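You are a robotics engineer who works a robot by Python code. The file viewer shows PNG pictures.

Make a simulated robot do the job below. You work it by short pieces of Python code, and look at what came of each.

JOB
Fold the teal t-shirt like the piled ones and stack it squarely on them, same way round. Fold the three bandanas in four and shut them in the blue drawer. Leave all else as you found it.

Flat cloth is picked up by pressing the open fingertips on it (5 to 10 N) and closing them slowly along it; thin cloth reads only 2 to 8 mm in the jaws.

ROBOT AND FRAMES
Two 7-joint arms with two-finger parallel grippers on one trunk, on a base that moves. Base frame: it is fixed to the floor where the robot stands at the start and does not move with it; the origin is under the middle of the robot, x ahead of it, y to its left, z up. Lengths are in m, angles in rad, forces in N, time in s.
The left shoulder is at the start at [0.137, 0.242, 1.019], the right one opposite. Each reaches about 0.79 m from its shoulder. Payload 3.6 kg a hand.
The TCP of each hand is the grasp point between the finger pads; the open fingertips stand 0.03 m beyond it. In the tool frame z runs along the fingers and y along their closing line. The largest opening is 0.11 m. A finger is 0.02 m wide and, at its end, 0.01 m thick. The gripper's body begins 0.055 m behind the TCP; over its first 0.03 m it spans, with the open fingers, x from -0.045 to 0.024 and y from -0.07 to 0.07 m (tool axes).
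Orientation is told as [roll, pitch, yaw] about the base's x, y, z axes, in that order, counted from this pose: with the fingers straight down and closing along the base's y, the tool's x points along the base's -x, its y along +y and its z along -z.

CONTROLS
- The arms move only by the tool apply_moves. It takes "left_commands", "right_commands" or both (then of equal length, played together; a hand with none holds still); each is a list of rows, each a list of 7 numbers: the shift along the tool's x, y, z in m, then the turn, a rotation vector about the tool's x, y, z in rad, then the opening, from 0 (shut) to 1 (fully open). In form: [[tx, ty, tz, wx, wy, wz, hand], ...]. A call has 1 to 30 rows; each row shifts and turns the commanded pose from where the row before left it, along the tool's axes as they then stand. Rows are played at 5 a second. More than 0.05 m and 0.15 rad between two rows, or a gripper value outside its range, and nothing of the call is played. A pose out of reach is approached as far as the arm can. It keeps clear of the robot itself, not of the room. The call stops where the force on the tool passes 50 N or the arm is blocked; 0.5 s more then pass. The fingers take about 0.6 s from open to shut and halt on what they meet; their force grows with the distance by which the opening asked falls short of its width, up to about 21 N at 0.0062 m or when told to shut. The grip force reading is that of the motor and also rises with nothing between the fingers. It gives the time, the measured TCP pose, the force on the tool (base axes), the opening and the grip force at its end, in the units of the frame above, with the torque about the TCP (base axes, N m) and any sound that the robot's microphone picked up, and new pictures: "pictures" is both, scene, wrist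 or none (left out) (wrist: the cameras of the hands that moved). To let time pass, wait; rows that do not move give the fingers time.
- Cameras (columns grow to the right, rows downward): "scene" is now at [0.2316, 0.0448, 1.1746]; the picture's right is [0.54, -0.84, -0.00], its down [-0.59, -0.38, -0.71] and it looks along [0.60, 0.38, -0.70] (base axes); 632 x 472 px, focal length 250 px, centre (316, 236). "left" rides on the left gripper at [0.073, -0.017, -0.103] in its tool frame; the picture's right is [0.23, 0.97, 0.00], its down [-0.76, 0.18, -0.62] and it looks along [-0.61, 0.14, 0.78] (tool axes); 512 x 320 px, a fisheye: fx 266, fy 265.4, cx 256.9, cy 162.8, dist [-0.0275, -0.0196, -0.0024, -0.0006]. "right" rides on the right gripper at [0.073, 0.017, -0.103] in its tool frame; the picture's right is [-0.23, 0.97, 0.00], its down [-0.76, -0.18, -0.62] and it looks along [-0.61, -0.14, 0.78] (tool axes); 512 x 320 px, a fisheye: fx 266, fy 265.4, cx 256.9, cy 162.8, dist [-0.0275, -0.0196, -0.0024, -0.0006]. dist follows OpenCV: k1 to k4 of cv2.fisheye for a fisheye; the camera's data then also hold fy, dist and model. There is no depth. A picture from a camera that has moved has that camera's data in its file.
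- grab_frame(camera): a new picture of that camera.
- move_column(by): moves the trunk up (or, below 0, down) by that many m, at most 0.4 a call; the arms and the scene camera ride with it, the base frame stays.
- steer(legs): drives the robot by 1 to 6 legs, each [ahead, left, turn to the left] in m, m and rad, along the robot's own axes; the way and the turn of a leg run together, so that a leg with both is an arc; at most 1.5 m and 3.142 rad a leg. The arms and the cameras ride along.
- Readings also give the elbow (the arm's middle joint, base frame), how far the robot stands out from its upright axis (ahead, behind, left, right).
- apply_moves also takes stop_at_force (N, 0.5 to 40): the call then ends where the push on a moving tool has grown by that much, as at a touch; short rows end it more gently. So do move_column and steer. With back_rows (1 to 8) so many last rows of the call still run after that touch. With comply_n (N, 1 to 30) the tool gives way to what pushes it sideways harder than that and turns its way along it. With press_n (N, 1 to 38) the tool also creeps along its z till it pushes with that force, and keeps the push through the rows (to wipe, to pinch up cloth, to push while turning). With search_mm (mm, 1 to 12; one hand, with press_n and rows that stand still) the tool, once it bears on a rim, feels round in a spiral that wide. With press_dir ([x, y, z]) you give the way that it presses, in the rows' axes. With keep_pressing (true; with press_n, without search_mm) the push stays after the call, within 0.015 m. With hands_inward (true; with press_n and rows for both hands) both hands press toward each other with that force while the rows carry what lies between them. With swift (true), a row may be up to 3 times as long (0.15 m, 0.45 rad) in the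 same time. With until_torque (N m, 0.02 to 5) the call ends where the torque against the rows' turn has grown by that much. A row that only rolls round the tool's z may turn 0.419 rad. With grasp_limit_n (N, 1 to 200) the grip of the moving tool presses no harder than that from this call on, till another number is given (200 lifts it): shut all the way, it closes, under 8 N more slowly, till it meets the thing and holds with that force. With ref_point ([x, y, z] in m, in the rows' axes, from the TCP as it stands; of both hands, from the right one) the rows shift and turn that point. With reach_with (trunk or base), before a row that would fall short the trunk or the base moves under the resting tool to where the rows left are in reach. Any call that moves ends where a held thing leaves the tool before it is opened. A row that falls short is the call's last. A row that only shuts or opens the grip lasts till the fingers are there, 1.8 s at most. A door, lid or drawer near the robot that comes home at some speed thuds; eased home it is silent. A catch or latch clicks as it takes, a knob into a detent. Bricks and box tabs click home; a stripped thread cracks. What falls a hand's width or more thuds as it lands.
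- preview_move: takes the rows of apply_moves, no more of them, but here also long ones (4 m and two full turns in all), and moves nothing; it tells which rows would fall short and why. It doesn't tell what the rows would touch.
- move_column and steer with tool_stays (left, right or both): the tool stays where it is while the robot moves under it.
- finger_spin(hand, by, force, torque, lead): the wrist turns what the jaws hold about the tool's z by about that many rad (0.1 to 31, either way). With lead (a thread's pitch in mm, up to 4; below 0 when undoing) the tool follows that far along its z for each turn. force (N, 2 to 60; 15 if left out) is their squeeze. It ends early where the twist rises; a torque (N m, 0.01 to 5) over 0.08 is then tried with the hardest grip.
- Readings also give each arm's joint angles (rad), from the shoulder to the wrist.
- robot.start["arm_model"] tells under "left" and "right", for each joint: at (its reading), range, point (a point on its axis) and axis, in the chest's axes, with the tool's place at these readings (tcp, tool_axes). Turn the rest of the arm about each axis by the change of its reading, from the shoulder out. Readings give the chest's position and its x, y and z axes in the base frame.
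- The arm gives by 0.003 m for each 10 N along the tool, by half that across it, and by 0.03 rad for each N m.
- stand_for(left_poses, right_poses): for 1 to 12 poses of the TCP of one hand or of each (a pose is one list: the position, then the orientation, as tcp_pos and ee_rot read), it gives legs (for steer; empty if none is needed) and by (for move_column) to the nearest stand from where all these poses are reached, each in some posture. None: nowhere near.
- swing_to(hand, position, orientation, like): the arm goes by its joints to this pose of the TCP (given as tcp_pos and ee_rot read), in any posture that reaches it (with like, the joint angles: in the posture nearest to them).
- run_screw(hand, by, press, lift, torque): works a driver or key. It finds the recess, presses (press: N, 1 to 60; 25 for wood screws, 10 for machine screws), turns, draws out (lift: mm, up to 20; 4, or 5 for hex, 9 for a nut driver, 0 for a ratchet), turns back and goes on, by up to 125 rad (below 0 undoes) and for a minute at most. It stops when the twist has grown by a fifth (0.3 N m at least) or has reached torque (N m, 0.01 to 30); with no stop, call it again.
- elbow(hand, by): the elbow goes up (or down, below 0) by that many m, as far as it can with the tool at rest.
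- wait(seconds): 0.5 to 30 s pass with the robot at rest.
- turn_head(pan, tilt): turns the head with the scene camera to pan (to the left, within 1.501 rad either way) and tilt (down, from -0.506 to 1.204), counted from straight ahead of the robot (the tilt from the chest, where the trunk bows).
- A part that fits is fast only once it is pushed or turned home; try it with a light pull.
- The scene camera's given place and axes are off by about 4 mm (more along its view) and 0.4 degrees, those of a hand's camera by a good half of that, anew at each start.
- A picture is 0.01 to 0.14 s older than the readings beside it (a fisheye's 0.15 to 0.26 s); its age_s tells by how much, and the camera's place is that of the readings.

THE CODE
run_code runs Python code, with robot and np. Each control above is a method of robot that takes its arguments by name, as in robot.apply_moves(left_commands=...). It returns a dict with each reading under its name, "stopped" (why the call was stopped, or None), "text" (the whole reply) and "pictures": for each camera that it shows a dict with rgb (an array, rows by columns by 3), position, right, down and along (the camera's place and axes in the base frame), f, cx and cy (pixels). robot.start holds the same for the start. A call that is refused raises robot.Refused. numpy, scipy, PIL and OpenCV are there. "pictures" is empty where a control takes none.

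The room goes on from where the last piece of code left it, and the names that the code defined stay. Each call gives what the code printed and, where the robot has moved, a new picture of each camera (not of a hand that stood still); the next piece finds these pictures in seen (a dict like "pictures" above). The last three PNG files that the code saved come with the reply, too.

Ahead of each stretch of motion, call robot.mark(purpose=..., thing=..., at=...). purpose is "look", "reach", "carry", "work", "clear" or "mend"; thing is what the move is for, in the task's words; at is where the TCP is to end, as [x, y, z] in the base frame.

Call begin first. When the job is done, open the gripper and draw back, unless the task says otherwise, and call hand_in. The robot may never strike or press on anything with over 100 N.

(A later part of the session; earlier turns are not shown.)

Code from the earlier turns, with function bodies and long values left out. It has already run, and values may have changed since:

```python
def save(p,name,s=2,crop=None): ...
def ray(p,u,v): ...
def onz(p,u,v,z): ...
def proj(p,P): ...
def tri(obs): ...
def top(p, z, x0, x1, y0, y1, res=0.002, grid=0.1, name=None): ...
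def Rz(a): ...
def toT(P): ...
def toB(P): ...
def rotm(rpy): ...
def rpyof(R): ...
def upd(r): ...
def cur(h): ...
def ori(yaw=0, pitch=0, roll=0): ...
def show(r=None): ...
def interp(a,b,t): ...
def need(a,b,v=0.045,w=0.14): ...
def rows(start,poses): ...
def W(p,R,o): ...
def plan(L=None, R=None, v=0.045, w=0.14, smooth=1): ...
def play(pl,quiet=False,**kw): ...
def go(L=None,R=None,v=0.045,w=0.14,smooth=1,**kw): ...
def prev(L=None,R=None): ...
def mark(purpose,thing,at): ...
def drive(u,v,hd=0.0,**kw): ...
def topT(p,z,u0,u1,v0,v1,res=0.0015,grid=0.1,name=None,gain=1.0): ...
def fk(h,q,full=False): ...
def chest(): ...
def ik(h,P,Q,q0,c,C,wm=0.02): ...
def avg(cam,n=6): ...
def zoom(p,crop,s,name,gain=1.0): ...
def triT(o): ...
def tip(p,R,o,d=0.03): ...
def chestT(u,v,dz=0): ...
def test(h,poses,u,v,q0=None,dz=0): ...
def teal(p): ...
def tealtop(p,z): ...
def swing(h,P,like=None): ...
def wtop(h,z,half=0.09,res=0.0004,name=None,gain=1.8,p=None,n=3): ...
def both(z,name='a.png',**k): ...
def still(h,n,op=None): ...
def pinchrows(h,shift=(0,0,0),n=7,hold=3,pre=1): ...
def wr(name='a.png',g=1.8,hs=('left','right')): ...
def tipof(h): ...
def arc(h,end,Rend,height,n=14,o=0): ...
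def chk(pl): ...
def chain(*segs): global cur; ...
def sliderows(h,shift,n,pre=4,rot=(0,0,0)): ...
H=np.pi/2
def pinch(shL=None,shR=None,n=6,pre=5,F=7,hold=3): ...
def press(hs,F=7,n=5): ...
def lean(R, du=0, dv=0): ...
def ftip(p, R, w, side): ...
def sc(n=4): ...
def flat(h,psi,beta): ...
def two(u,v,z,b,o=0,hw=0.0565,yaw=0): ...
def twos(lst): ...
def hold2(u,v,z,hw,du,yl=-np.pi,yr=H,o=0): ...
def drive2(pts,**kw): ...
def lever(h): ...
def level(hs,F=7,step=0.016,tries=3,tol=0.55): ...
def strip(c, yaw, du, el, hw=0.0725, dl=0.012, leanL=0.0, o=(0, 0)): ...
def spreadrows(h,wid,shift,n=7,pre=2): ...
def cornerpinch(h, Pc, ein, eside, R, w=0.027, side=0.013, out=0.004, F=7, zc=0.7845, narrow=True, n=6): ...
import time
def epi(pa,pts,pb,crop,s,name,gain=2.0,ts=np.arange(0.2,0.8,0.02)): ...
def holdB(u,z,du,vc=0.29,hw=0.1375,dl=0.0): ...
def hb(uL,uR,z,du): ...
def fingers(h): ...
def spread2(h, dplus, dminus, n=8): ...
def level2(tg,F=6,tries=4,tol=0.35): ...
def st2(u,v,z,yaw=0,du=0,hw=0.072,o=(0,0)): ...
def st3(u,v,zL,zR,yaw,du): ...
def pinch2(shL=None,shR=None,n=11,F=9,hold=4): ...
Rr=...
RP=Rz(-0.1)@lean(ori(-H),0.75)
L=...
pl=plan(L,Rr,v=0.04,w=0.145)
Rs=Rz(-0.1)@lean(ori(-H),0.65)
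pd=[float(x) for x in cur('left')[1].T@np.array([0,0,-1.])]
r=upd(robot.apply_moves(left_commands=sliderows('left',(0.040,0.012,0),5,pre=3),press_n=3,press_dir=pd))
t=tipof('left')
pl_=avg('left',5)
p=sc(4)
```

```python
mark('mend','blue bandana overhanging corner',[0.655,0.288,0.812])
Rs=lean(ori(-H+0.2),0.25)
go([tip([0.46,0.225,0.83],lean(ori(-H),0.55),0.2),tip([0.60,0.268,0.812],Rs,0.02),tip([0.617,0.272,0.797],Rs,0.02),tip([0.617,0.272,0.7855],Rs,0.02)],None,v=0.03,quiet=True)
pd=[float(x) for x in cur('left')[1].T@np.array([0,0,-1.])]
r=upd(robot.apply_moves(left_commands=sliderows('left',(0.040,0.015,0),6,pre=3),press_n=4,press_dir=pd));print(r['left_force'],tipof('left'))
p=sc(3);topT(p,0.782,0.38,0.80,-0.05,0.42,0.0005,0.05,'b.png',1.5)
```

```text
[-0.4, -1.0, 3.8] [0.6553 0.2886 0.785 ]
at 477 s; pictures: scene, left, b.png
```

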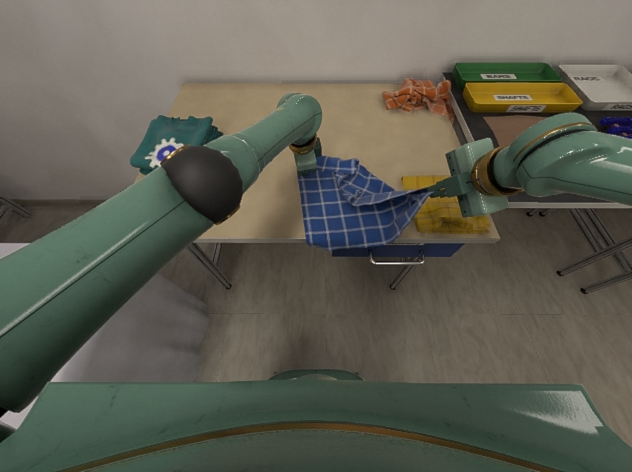

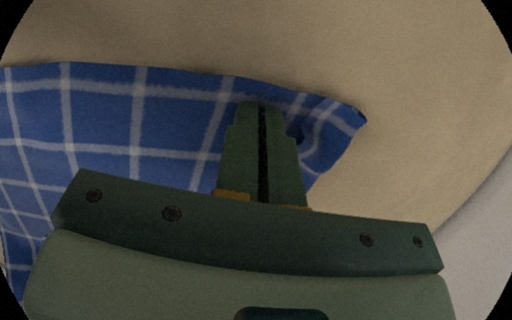

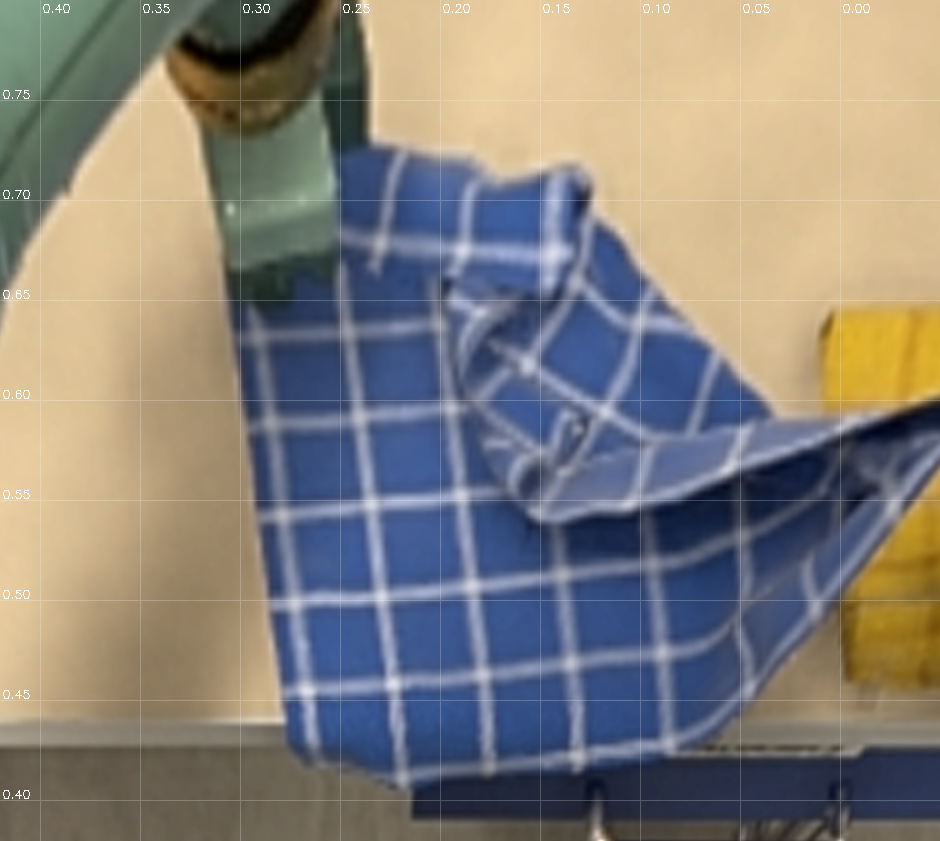

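```python
r=upd(robot.apply_moves(left_commands=sliderows('left',(0.010,0.0,0),2,pre=0),press_n=4,press_dir=pd))
mark('reach','blue bandana overhanging corner',[0.37,0.27,0.822])
RP=Rz(-0.35)@lean(ori(-H),0.8);t=tipof('left')
go([tip(t+[-0.003,0,0.028],Rs,0.05),tip([0.47,0.285,0.84],Rz(-0.25)@lean(ori(-H),0.65),0.45),tip([0.39,0.28,0.80],RP,0.55)],None,v=0.035)
pl_=avg('left',5);p=sc(4)
zoom(pl_,(130,10,380,210),4,'a.png',2.2);wtop('left',0.78,half=0.08,res=0.0002,name='b.png',p=pl_)
```

```text
left T [0.3708 0.2878 0.8194] rpy [ 0.796  0.002 -1.919] F [ 0.3 -0.8 -0.1] w 0.059 gf 0.0 elb [0.2  0.62 0.92] q [0.67, 0.508, -1.381, 2.197, 0.398, -1.695, 0.084]
right T [0.4601 0.0053 0.9413] rpy [-0.552  0.005  1.926] F [ 0.   0.2 -0.1] w 0.002 gf 12.1 elb [ 0.2  -0.27  1.13] q [1.477, 1.169, -1.527, 2.238, 1.326, -1.281, -0.379]
t 480.4 stopped None | base T [-0.0194  0.2523] -0.005 chest [0.0413 0.251  1.1734] trunk [-0.287, 0.476]
   ["left joints allow a turn about the tool's z of: [4.363, -2.793]"]
at 480 s; pictures: scene, left, a.png, b.png
```

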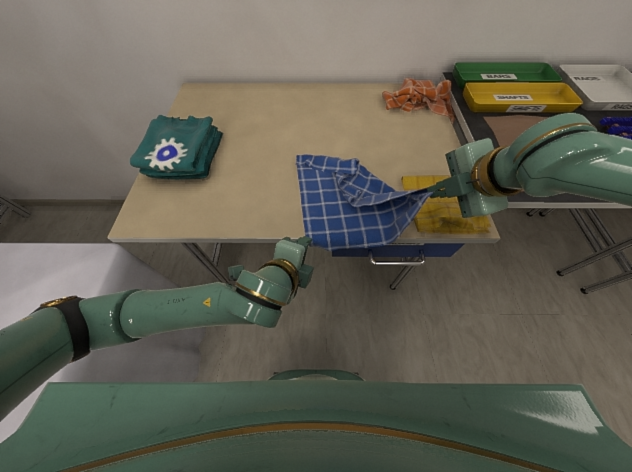

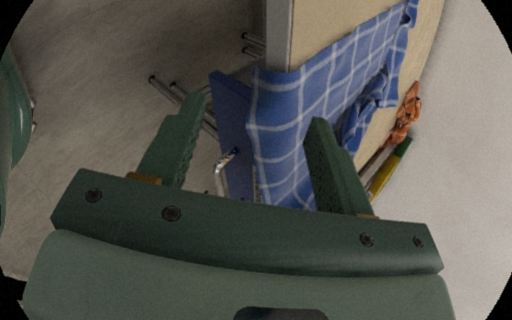

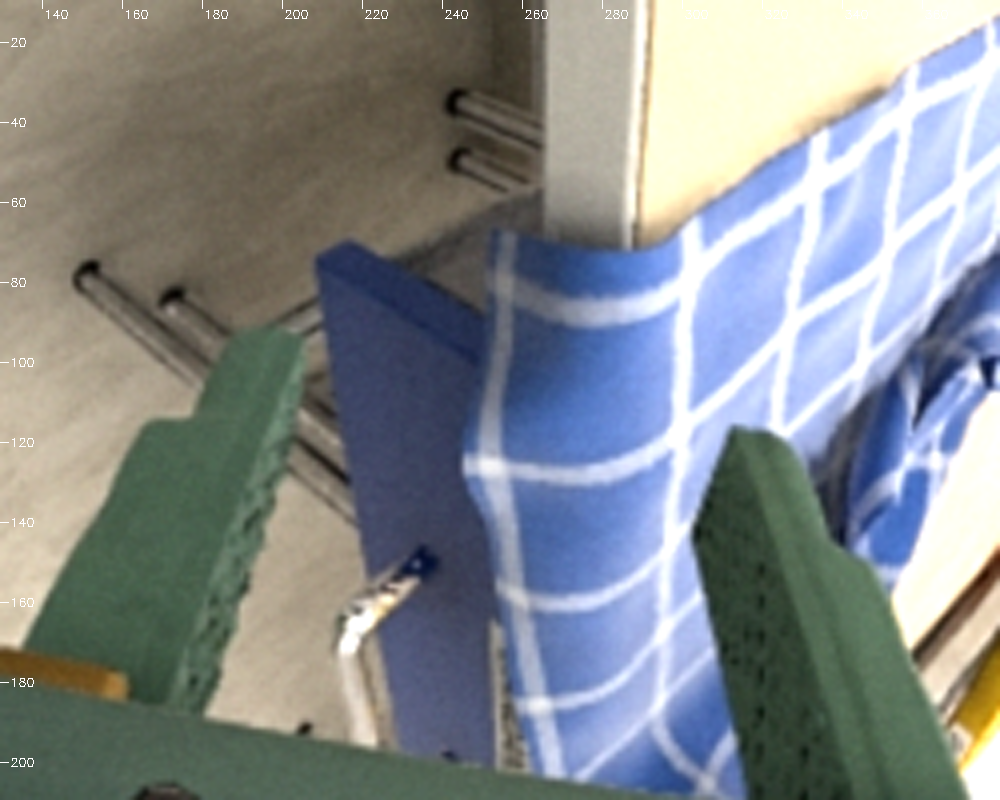

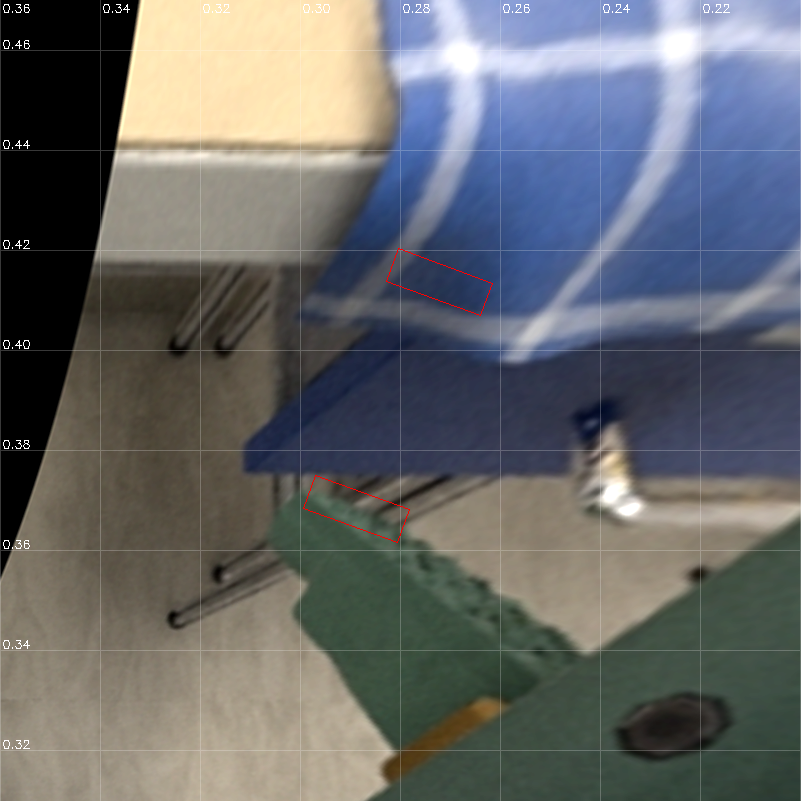

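```python
mark('mend','blue bandana corner',[0.65,0.283,0.812])
Rs=lean(ori(-H),0.2)
go([tip([0.46,0.283,0.83],lean(ori(-H-0.15),0.55),0.2),tip([0.575,0.278,0.812],Rs,0.02),tip([0.592,0.277,0.797],Rs,0.02),tip([0.592,0.277,0.785],Rs,0.02)],None,v=0.03,quiet=True)
pd=[float(x) for x in cur('left')[1].T@np.array([0,0,-1.])]
r=upd(robot.apply_moves(left_commands=sliderows('left',(0.062,0.008,0),7,pre=3),press_n=4,press_dir=pd));print(r['left_force'],tipof('left'))
mark('reach','blue bandana corner',[0.49,0.275,0.85])
t=tipof('left')
go([tip(t+[-0.003,0,0.028],Rs,0.05),tip([0.492,0.275,0.82],ori(-H),0.28)],None,v=0.035)
pl_=avg('left',5);p=sc(4)
zoom(pl_,(130,10,380,210),4,'a.png',2.2);wtop('left',0.782,half=0.08,res=0.0002,name='b.png',p=pl_)
```

```text
[-0.5, 0.0, 4.4] [0.6434 0.2841 0.7841]
left T [0.493  0.2741 0.8488] rpy [-0.002 -0.007 -1.572] F [ 0.1 -0.   0.2] w 0.0306 gf 0.1 elb [0.3  0.47 0.97] q [0.948, 0.01, -0.808, 1.372, 1.539, -2.459, 0.23]
right T [0.4602 0.0052 0.9413] rpy [-0.552  0.005  1.926] F [ 0.2  0.3 -0.1] w 0.002 gf 12.1 elb [ 0.2  -0.27  1.13] q [1.475, 1.169, -1.529, 2.236, 1.325, -1.278, -0.379]
t 488.2 stopped None | base T [-0.0194  0.2523] -0.005 chest [0.041  0.2507 1.1742] trunk [-0.288, 0.476]
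   ["left joints allow a turn about the tool's z of: [3.142, -2.793]"]
at 488 s; pictures: scene, left, a.png, b.png
```

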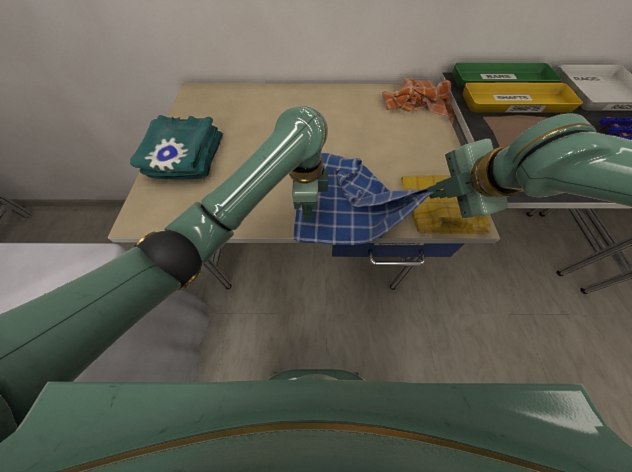

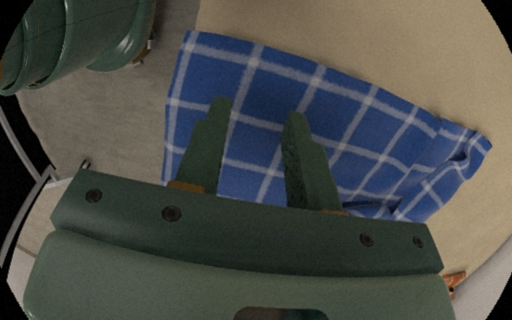

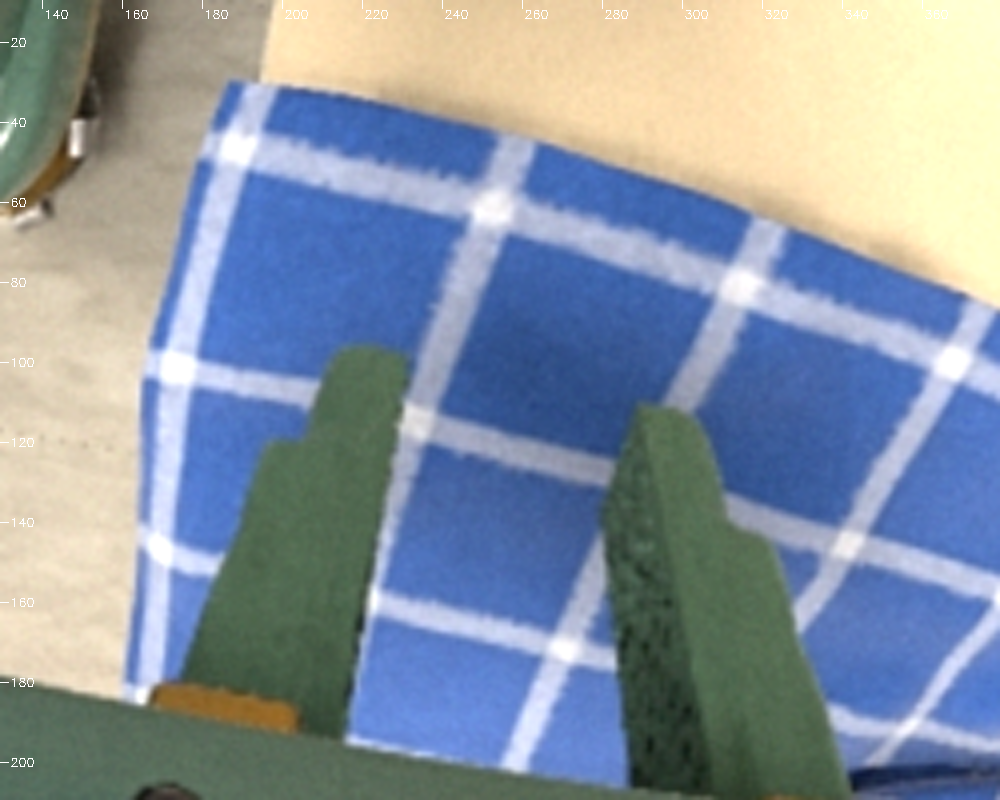

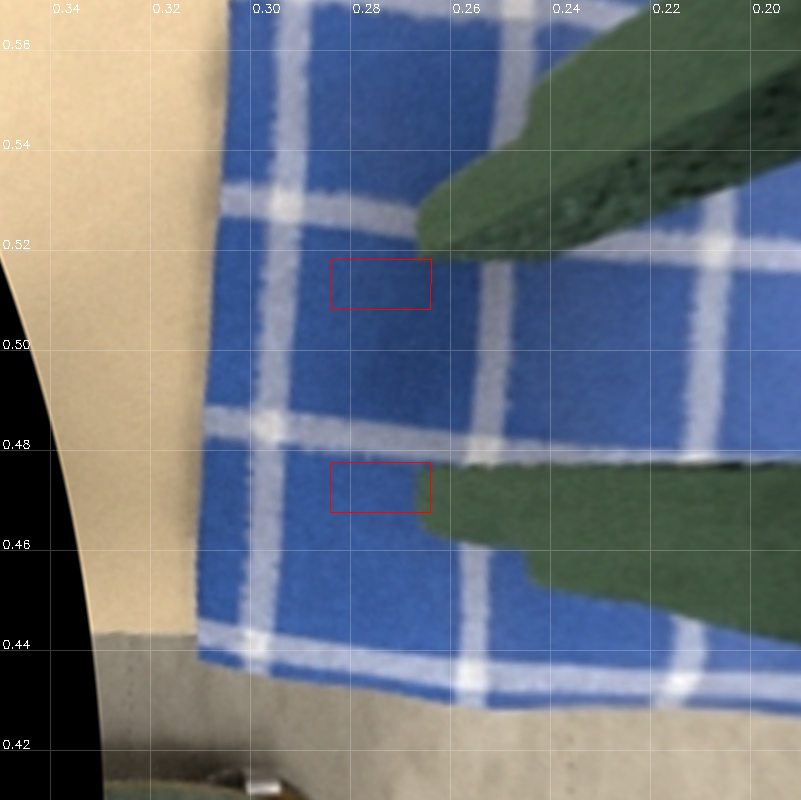

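```python
ein=np.array([0.998,-0.06,0]);es=np.array([-0.06,-0.998,0]);w=0.028;R=ori(-H-0.06)
f=np.array([0.438,0.311,0])+ein*0.013+es*0.013
mark('reach','blue bandana corner',[0.47,0.296,0.812])
go([ftip(f+[0,0,0.80],R,w,-ein),ftip(f+[0,0,0.784],R,w,-ein)],None,v=0.015,quiet=True)
r=press(['left'],7,4)
if r['left_force'][2]<3: r=press(['left'],7,4)
level2({'left':0.0},7,tries=2,tol=0.5)
r=pinch2(tuple(ein*w*0.25),None,n=7,F=7,hold=3)
if r['left_width']>0.001:
    mark('work','blue bandana',[0.47,0.30,0.86])
    go([tip(tipof('left')+[0,0.003,0.05],cur('left')[1],0)],None,v=0.025)
wr('a.png')
```

```text
{'left': (array([0.469 , 0.2963, 0.7806]), 8.4)}
levers {'left': -0.24} {'left': 8.4}
left T [0.476  0.2958 0.8105] rpy [ 0.005  0.003 -1.635] F [-0.7  0.8  6.3] w 0.0 gf 1.4 elb [0.28 0.5  0.94] q [0.852, 0.08, -0.826, 1.44, 1.438, -2.36, 0.089]
right T [0.46   0.0052 0.9412] rpy [-0.552  0.005  1.926] F [-0.   0.3  0. ] w 0.002 gf 11.6 elb [ 0.2  -0.27  1.13] q [1.475, 1.169, -1.529, 2.236, 1.323, -1.278, -0.379]
t 492.8 stopped None | base T [-0.0194  0.2523] -0.005 chest [0.0407 0.2509 1.1742] trunk [-0.288, 0.476]
   ["left joints allow a turn about the tool's z of: [2.967, -3.142]"]
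at 493 s; pictures: scene, left, a.png
```

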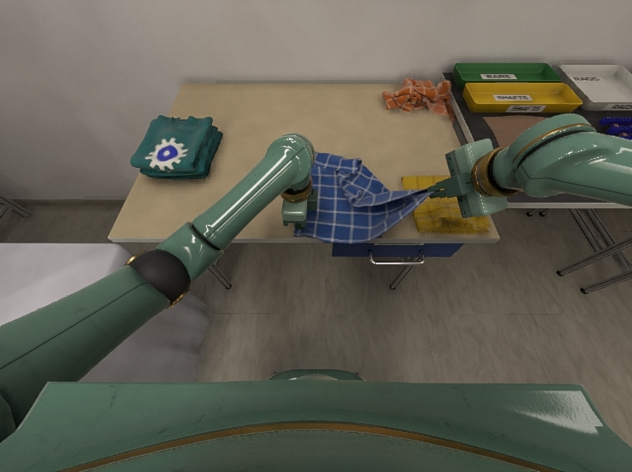

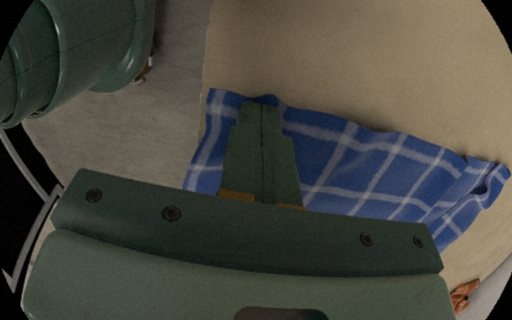

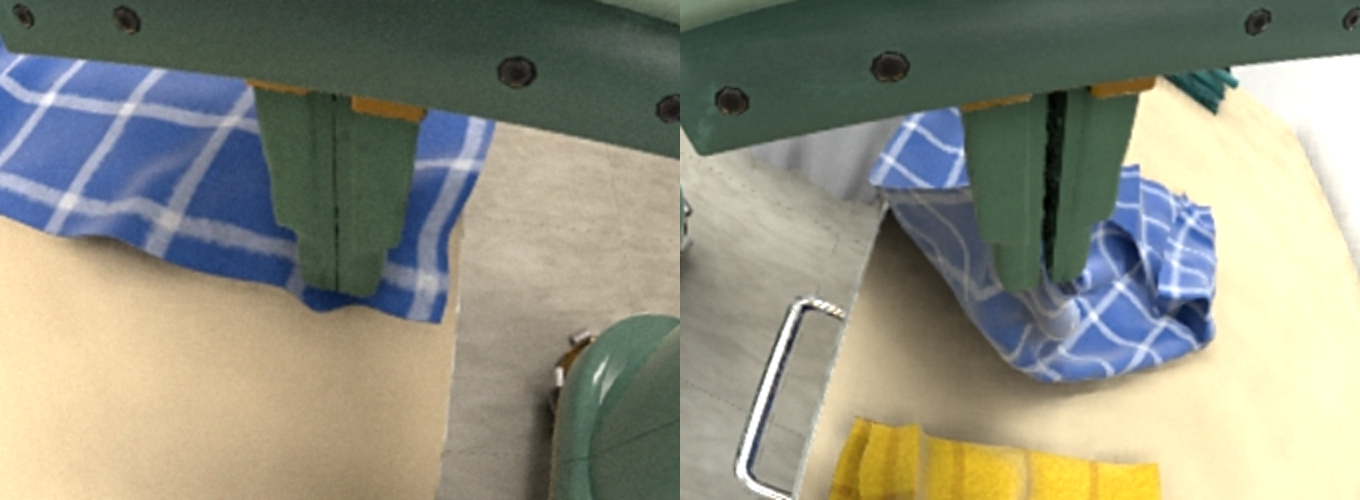

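```python
pl_=avg('left',4);wtop('left',0.782,half=0.06,res=0.0002,name='b.png',p=pl_)
Pc=toT(onz(pl_,209.5,88,0.782));Pe=toT(onz(pl_,330,116,0.782));print(Pc,Pe)
ein=Pe-Pc;ein[2]=0;ein/=np.linalg.norm(ein);es=np.array([ein[1],-ein[0],0]);w=0.038;R=ori(np.arctan2(ein[1],ein[0])-H)
f=np.array([Pc[0],Pc[1],0])+ein*0.006+es*0.013;print(f,ein)
mark('mend','blue bandana corner',[0.476,0.297,0.812])
t0=tipof('left')
go([tip(t0+[0,0,0.012],cur('left')[1],0.02),ftip(f+[0,0,0.795],R,w,-ein),ftip(f+[0,0,0.784],R,w,-ein)],None,v=0.007,quiet=True)
r=press(['left'],8,4)
level2({'left':0.0},8,tries=2,tol=0.35)
wtop('left',0.782,half=0.06,res=0.0002,name='c.png')
r=pinch2(tuple(ein*w*0.1),None,n=10,F=8,hold=3)
if r['left_width']>0.001:
    mark('work','blue bandana',[0.47,0.30,0.86])
    go([tip(tipof('left')+[0,0.003,0.05],cur('left')[1],0)],None,v=0.025)
wr('a.png')
```

```text
[0.4475 0.3121 0.782 ] [0.5171 0.3063 0.782 ]
[0.4525 0.2986 0.    ] [ 0.9967 -0.0818  0.    ]
{'left': (array([0.4764, 0.2966, 0.7807]), 8.5)}
levers {'left': 0.19} {'left': 8.5}
left T [0.4804 0.2962 0.8107] rpy [-0.007  0.002 -1.643] F [-1.8  1.   8.4] w 0.0021 gf 20.9 elb [0.28 0.49 0.95] q [0.867, 0.075, -0.824, 1.407, 1.442, -2.349, 0.059]
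right T [0.4596 0.0052 0.9415] rpy [-0.552  0.005  1.926] F [0.2 0.3 0.1] w 0.002 gf 11.6 elb [ 0.2  -0.27  1.13] q [1.475, 1.169, -1.529, 2.236, 1.323, -1.278, -0.379]
t 499.8 stopped None | base T [-0.0194  0.2523] -0.005 chest [0.0402 0.2509 1.1743] trunk [-0.288, 0.476]
   ["left joints allow a turn about the tool's z of: [2.967, -3.142]"]
left T [0.4802 0.2998 0.8573] rpy [-0.004  0.002 -1.648] F [ 0.2 -0.5 -0.6] w 0.0021 gf 20.9 elb [0.3  0.51 0.97] q [0.977, 0.138, -0.892, 1.503, 1.696, -2.477, 0.258]
right T [0.4602 0.0051 0.9411] rpy [-0.552  0.005  1.926] F [0.2 0.3 0.2] w 0.002 gf 12.5 elb [ 0.2  -0.27  1.13] q [1.475, 1.169, -1.529, 2.236, 1.323, -1.278, -0.379]
t 501.1 stopped None | base T [-0.0194  0.2523] -0.005 chest [0.0411 0.2508 1.1742] trunk [-0.288, 0.476]
   ["left joints allow a turn about the tool's z of: [3.316, -2.793]"]
at 501 s; pictures: scene, left, b.png, c.png, a.png
```

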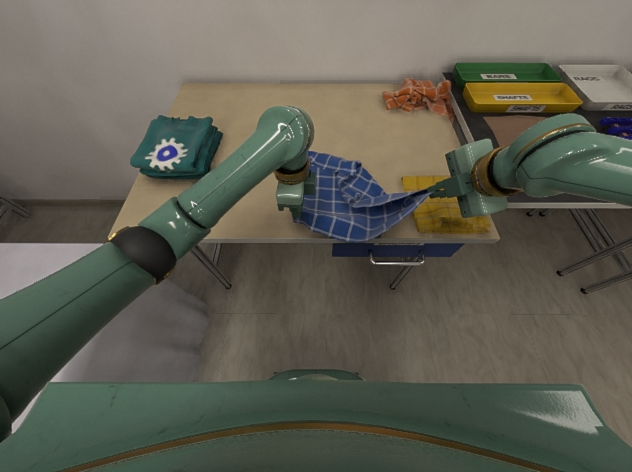

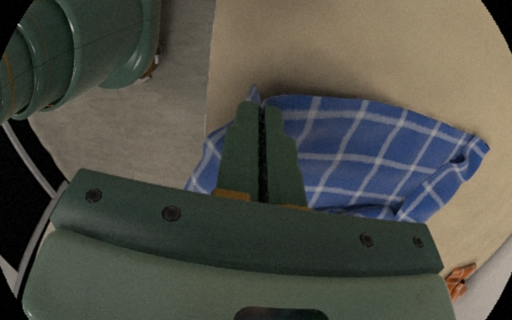

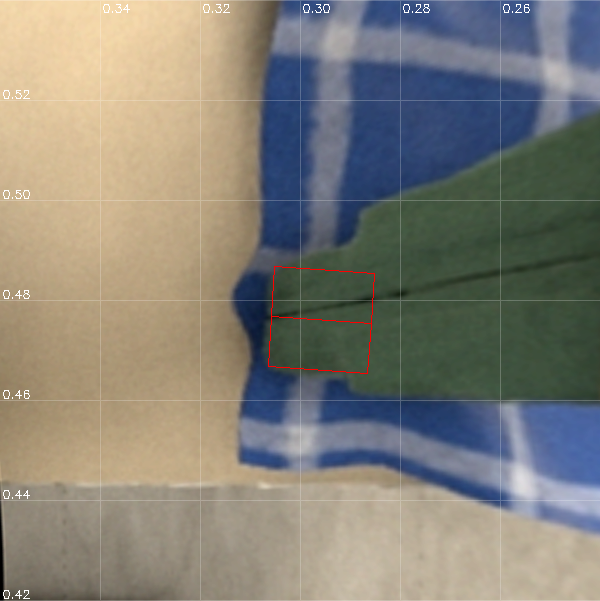

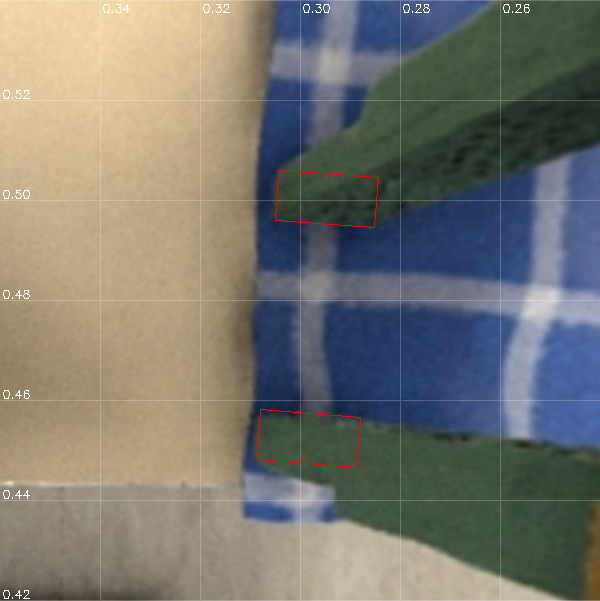

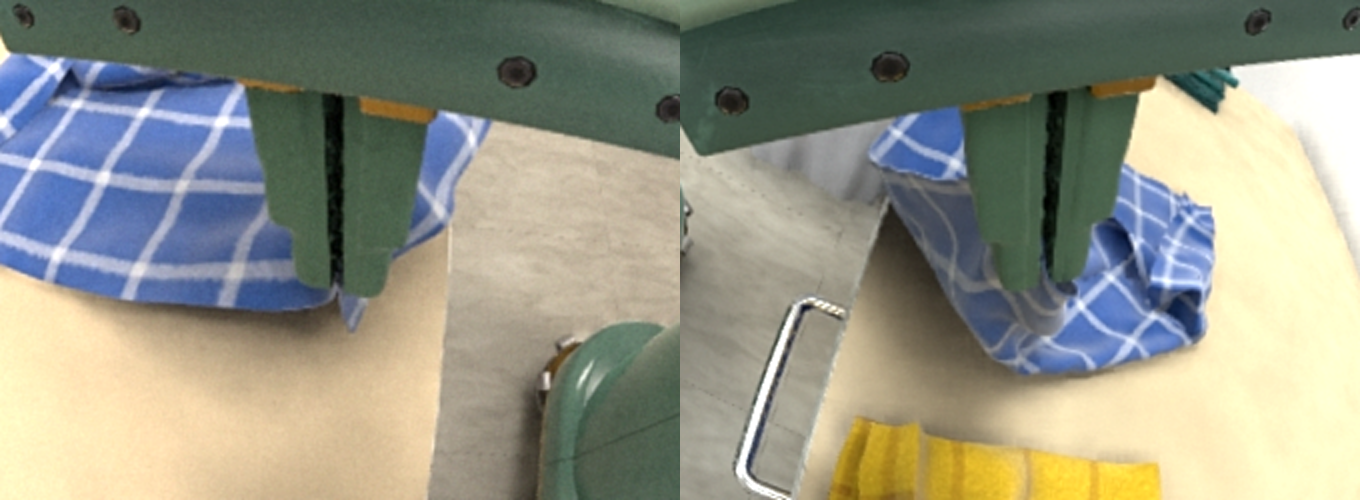

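```python
def hq(u,z,du,vc=0.33,hw=0.165,dz=0.03,duL=0.0,dv=0.55,yr=0.0):
    return tip([u+duL,vc+hw,z-dz],lean(ori(-H),du),0),tip([u+0.008,vc-hw,z],Rz(yr)@lean(ori(H),du,dv),0)
a=hq(0.50,1.02,0.15,vc=0.27,hw=0.158,dz=0.05,dv=0.4);b=hq(0.47,1.17,0.1)
pl=plan([a[0],b[0]],[a[1],b[1]],v=0.04)
mark('work','blue bandana',[0.47,0.495,1.17])
if chk(pl): play(pl)
time.sleep(2)
p=sc(2);zoom(p,(80,60,440,330),3,'b.png',1.7);wr('a.png')
```

```text
every row is in reach
left T [0.4663 0.4949 1.1701] rpy [ 0.102  0.    -1.572] F [-0.2 -0.4 -0.2] w 0.0021 gf 20.9 elb [0.28 0.7  1.25] q [2.04, 0.829, -1.377, 1.751, 2.697, -2.407, 0.311]
right T [0.4749 0.1495 1.1958] rpy [-0.11  -0.552  1.599] F [-0.3  0.1  0.3] w 0.002 gf 12.2 elb [ 0.3  -0.17  1.25] q [2.025, 0.707, -1.374, 1.702, 2.531, -1.656, 0.014]
t 503.8 stopped None | base T [-0.0194  0.2523] -0.005 chest [0.0407 0.2509 1.174 ] trunk [-0.288, 0.476]
   ["left joints allow a turn about the tool's z of: [3.491, -3.491]", "right joints allow a turn about the tool's z of: [3.491, -3.84]"]
at 506 s; pictures: scene, right, left, b.png, a.png
```

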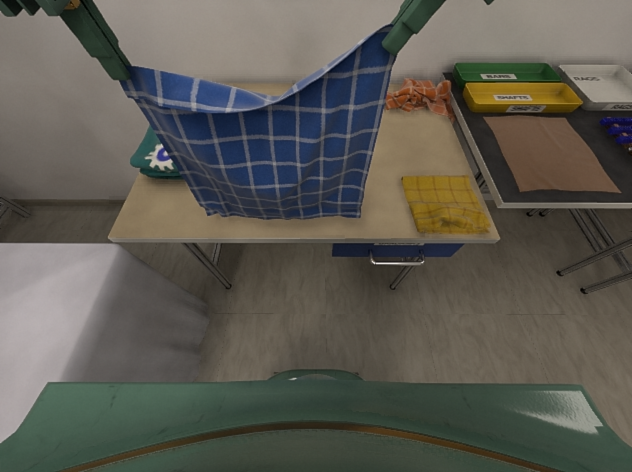

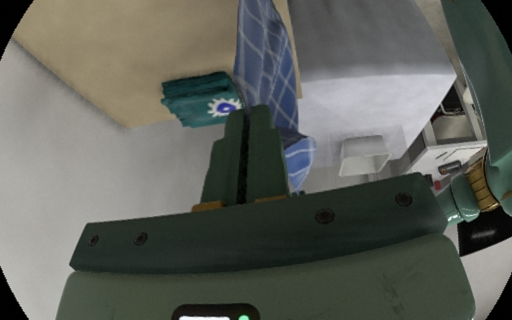

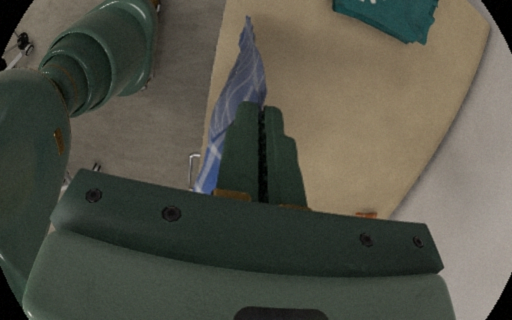

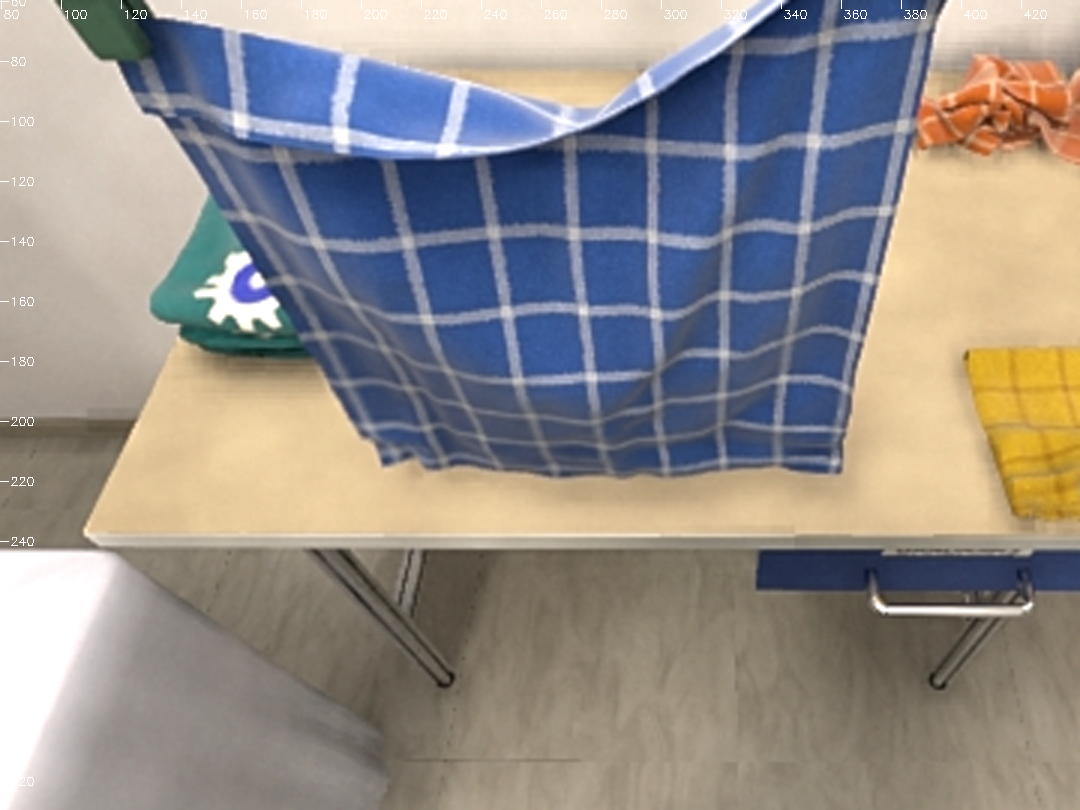

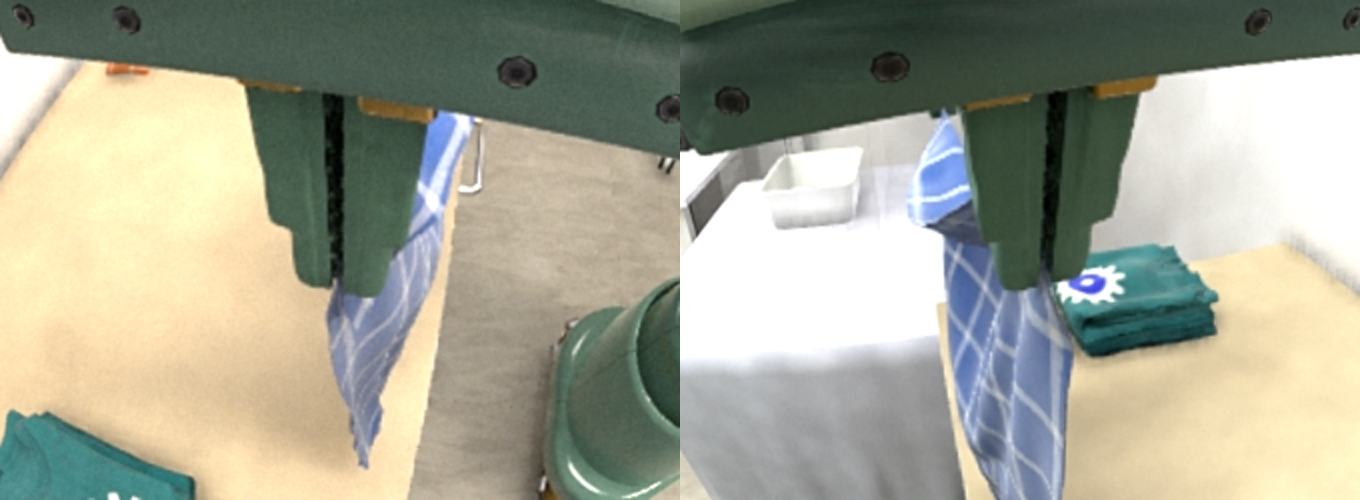

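```python
ws=[hq(0.41,1.15,0.0,hw=0.168),hq(0.40,1.075,0.0,hw=0.168),hq(0.475,1.01,0.1,hw=0.168),hq(0.585,0.952,0.3,hw=0.168),hq(0.70,0.917,0.5,hw=0.168)]
pl=plan([w[0] for w in ws],[w[1] for w in ws],v=0.026)
mark('work','blue bandana',[0.685,0.498,0.913])
if chk(pl): play(pl)
p=sc(4);topT(p,0.782,0.38,0.90,0.03,0.58,0.0005,0.05,'b.png',1.5);wr('a.png')
for du in (1.0,1.2):
    for yw in (0,-0.25):
        P=tip([0.425,0.175,0.775],Rz(yw)@lean(ori(-H),du),0.4)
        test('left',[P],-0.02,0.252,q0=np.array([0.83,0.1,-1.5,1.9,0.7,-2.1,0.6]));print(du,yw,prev([P],None)['text'][:100])
```

```text
every row is in reach
left T [0.6864 0.4987 0.912 ] rpy [ 0.496  0.    -1.57 ] F [ 0.1 -0.5 -0.1] w 0.002 gf 20.8 elb [0.33 0.62 1.08] q [1.368, 0.503, -1.182, 1.093, 1.33, -1.393, -0.602]
right T [0.6956 0.1467 0.9395] rpy [-0.55  -0.525  1.721] F [-0.1  0.4 -0.1] w 0.002 gf 12.1 elb [ 0.35 -0.08  1.09] q [1.436, 0.37, -1.281, 0.969, 1.756, -0.997, -0.84]
t 511.3 stopped None | base T [-0.0194  0.2523] -0.005 chest [0.0409 0.2511 1.1748] trunk [-0.288, 0.476]
   ["left joints allow a turn about the tool's z of: [2.443, -3.665]", "right joints allow a turn about the tool's z of: [4.363, -2.094]"]
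  l [0.4   0.175 0.791] err 0.000 0.00 [ 0.49 -0.03 -1.32  1.6  -0.11 -1.76  0.3 ] marg 0.37 elb [0.17 0.45 0.88]
every row is in reach
1.0 0 every row is in reach
  l [0.401 0.181 0.791] err 0.000 0.00 [ 0.49  0.11 -1.3   1.74 -0.12 -1.49  0.02] marg 0.51 elb [0.17 0.5  0.88]
every row is in reach
1.0 -0.25 every row is in reach
  l [0.397 0.175 0.786] err 0.000 0.00 [ 0.41 -0.04 -1.33  1.51 -0.46 -1.62  0.36] marg 0.37 elb [0.14 0.45 0.87]
every row is in reach
1.2 0 every row is in reach
  l [0.398 0.182 0.786] err 0.000 0.00 [ 0.4   0.12 -1.3   1.66 -0.5  -1.31  0.11] marg 0.52 elb [0.14 0.5  0.87]
every row is in reach
1.2 -0.25 every row is in reach
at 511 s; pictures: scene, right, left, b.png, a.png
```

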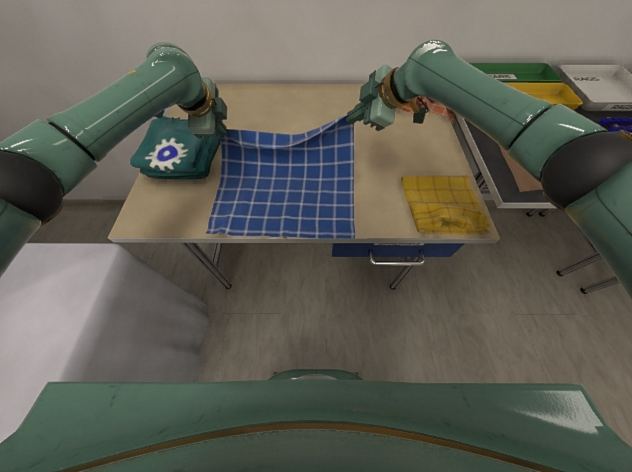

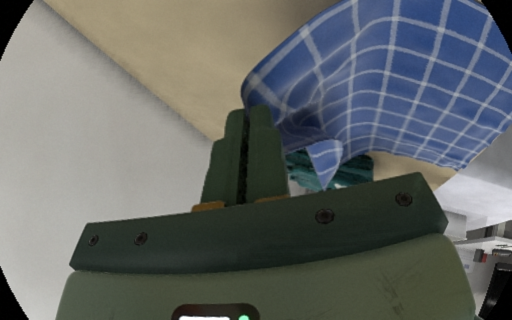

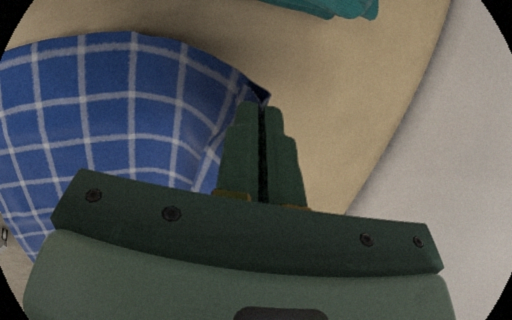

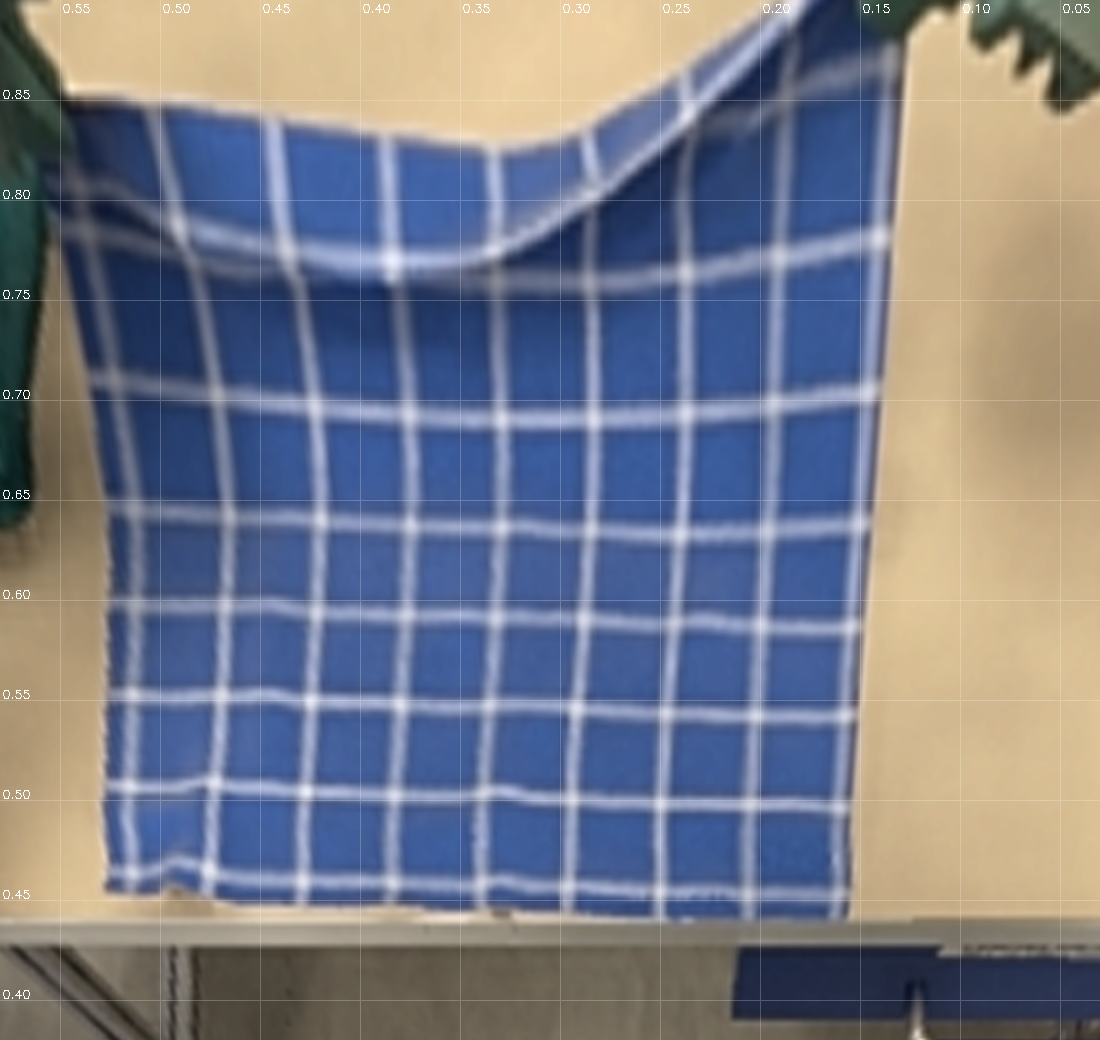

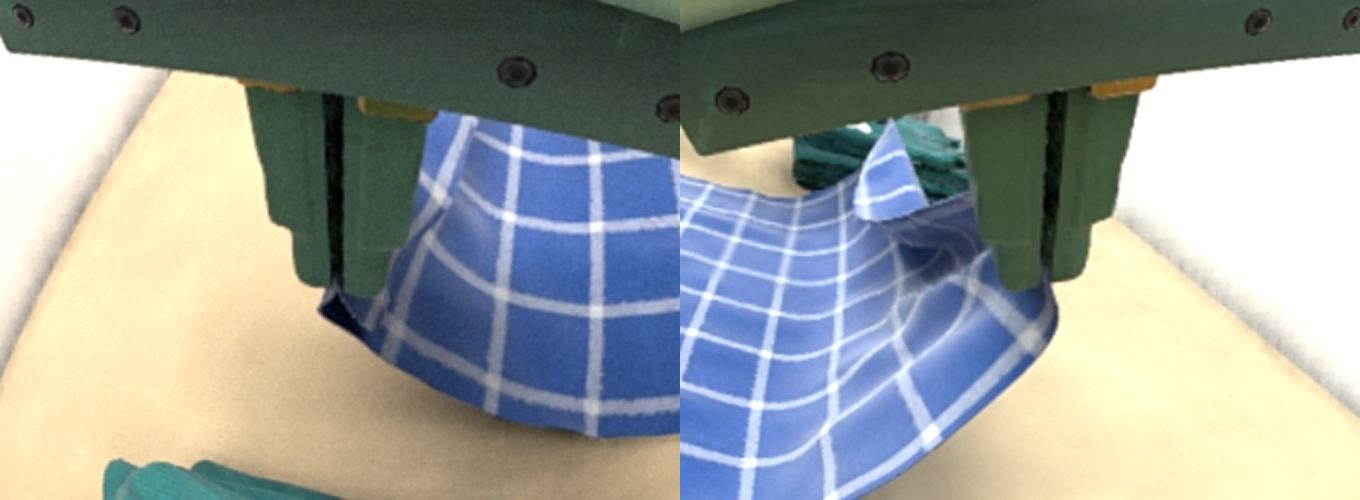

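```python
RRl=Rz(0.65)@lean(ori(H),0.8)
L=[tip([0.635,0.503,0.885],lean(ori(-H),0.2),0),tip([0.562,0.51,0.857],lean(ori(-H),-0.1),0),tip([0.508,0.513,0.815],lean(ori(-H),-0.3),0)]
Rr=[tip([0.625,0.166,0.912],Rz(0.2)@lean(ori(H),0.6,0.4),0),tip([0.535,0.172,0.872],Rz(0.45)@lean(ori(H),0.72,0.2),0),tip([0.466,0.176,0.818],RRl,0)]
pl=plan(L,Rr,v=0.022)
mark('work','blue bandana',[0.517,0.513,0.844])
if chk(pl): play(pl)
p=sc(4);topT(p,0.782,0.40,0.75,0.08,0.58,0.0005,0.05,'b.png',1.5);wr('a.png');both(0.782,'c.png')
```

```text
every row is in reach
left T [0.5164 0.5121 0.8439] rpy [-0.298 -0.002 -1.567] F [ 0.2  0.1 -0.1] w 0.0021 gf 20.3 elb [0.32 0.64 1.07] q [1.318, 0.586, -1.314, 1.176, 2.135, -2.115, -0.276]
right T [0.4484 0.162  0.838 ] rpy [-0.799  0.005  2.223] F [0.  0.2 0.2] w 0.002 gf 11.3 elb [ 0.25 -0.19  1.03] q [1.08, 0.785, -1.539, 2.096, 0.588, -1.03, -0.328]
t 514.7 stopped None | base T [-0.0194  0.2523] -0.005 chest [0.0409 0.2509 1.1741] trunk [-0.288, 0.476]
   ["left joints allow a turn about the tool's z of: [2.967, -3.84]", "right joints allow a turn about the tool's z of: [4.538, -3.665]"]
at 515 s; pictures: scene, right, left, b.png, a.png, c.png
```

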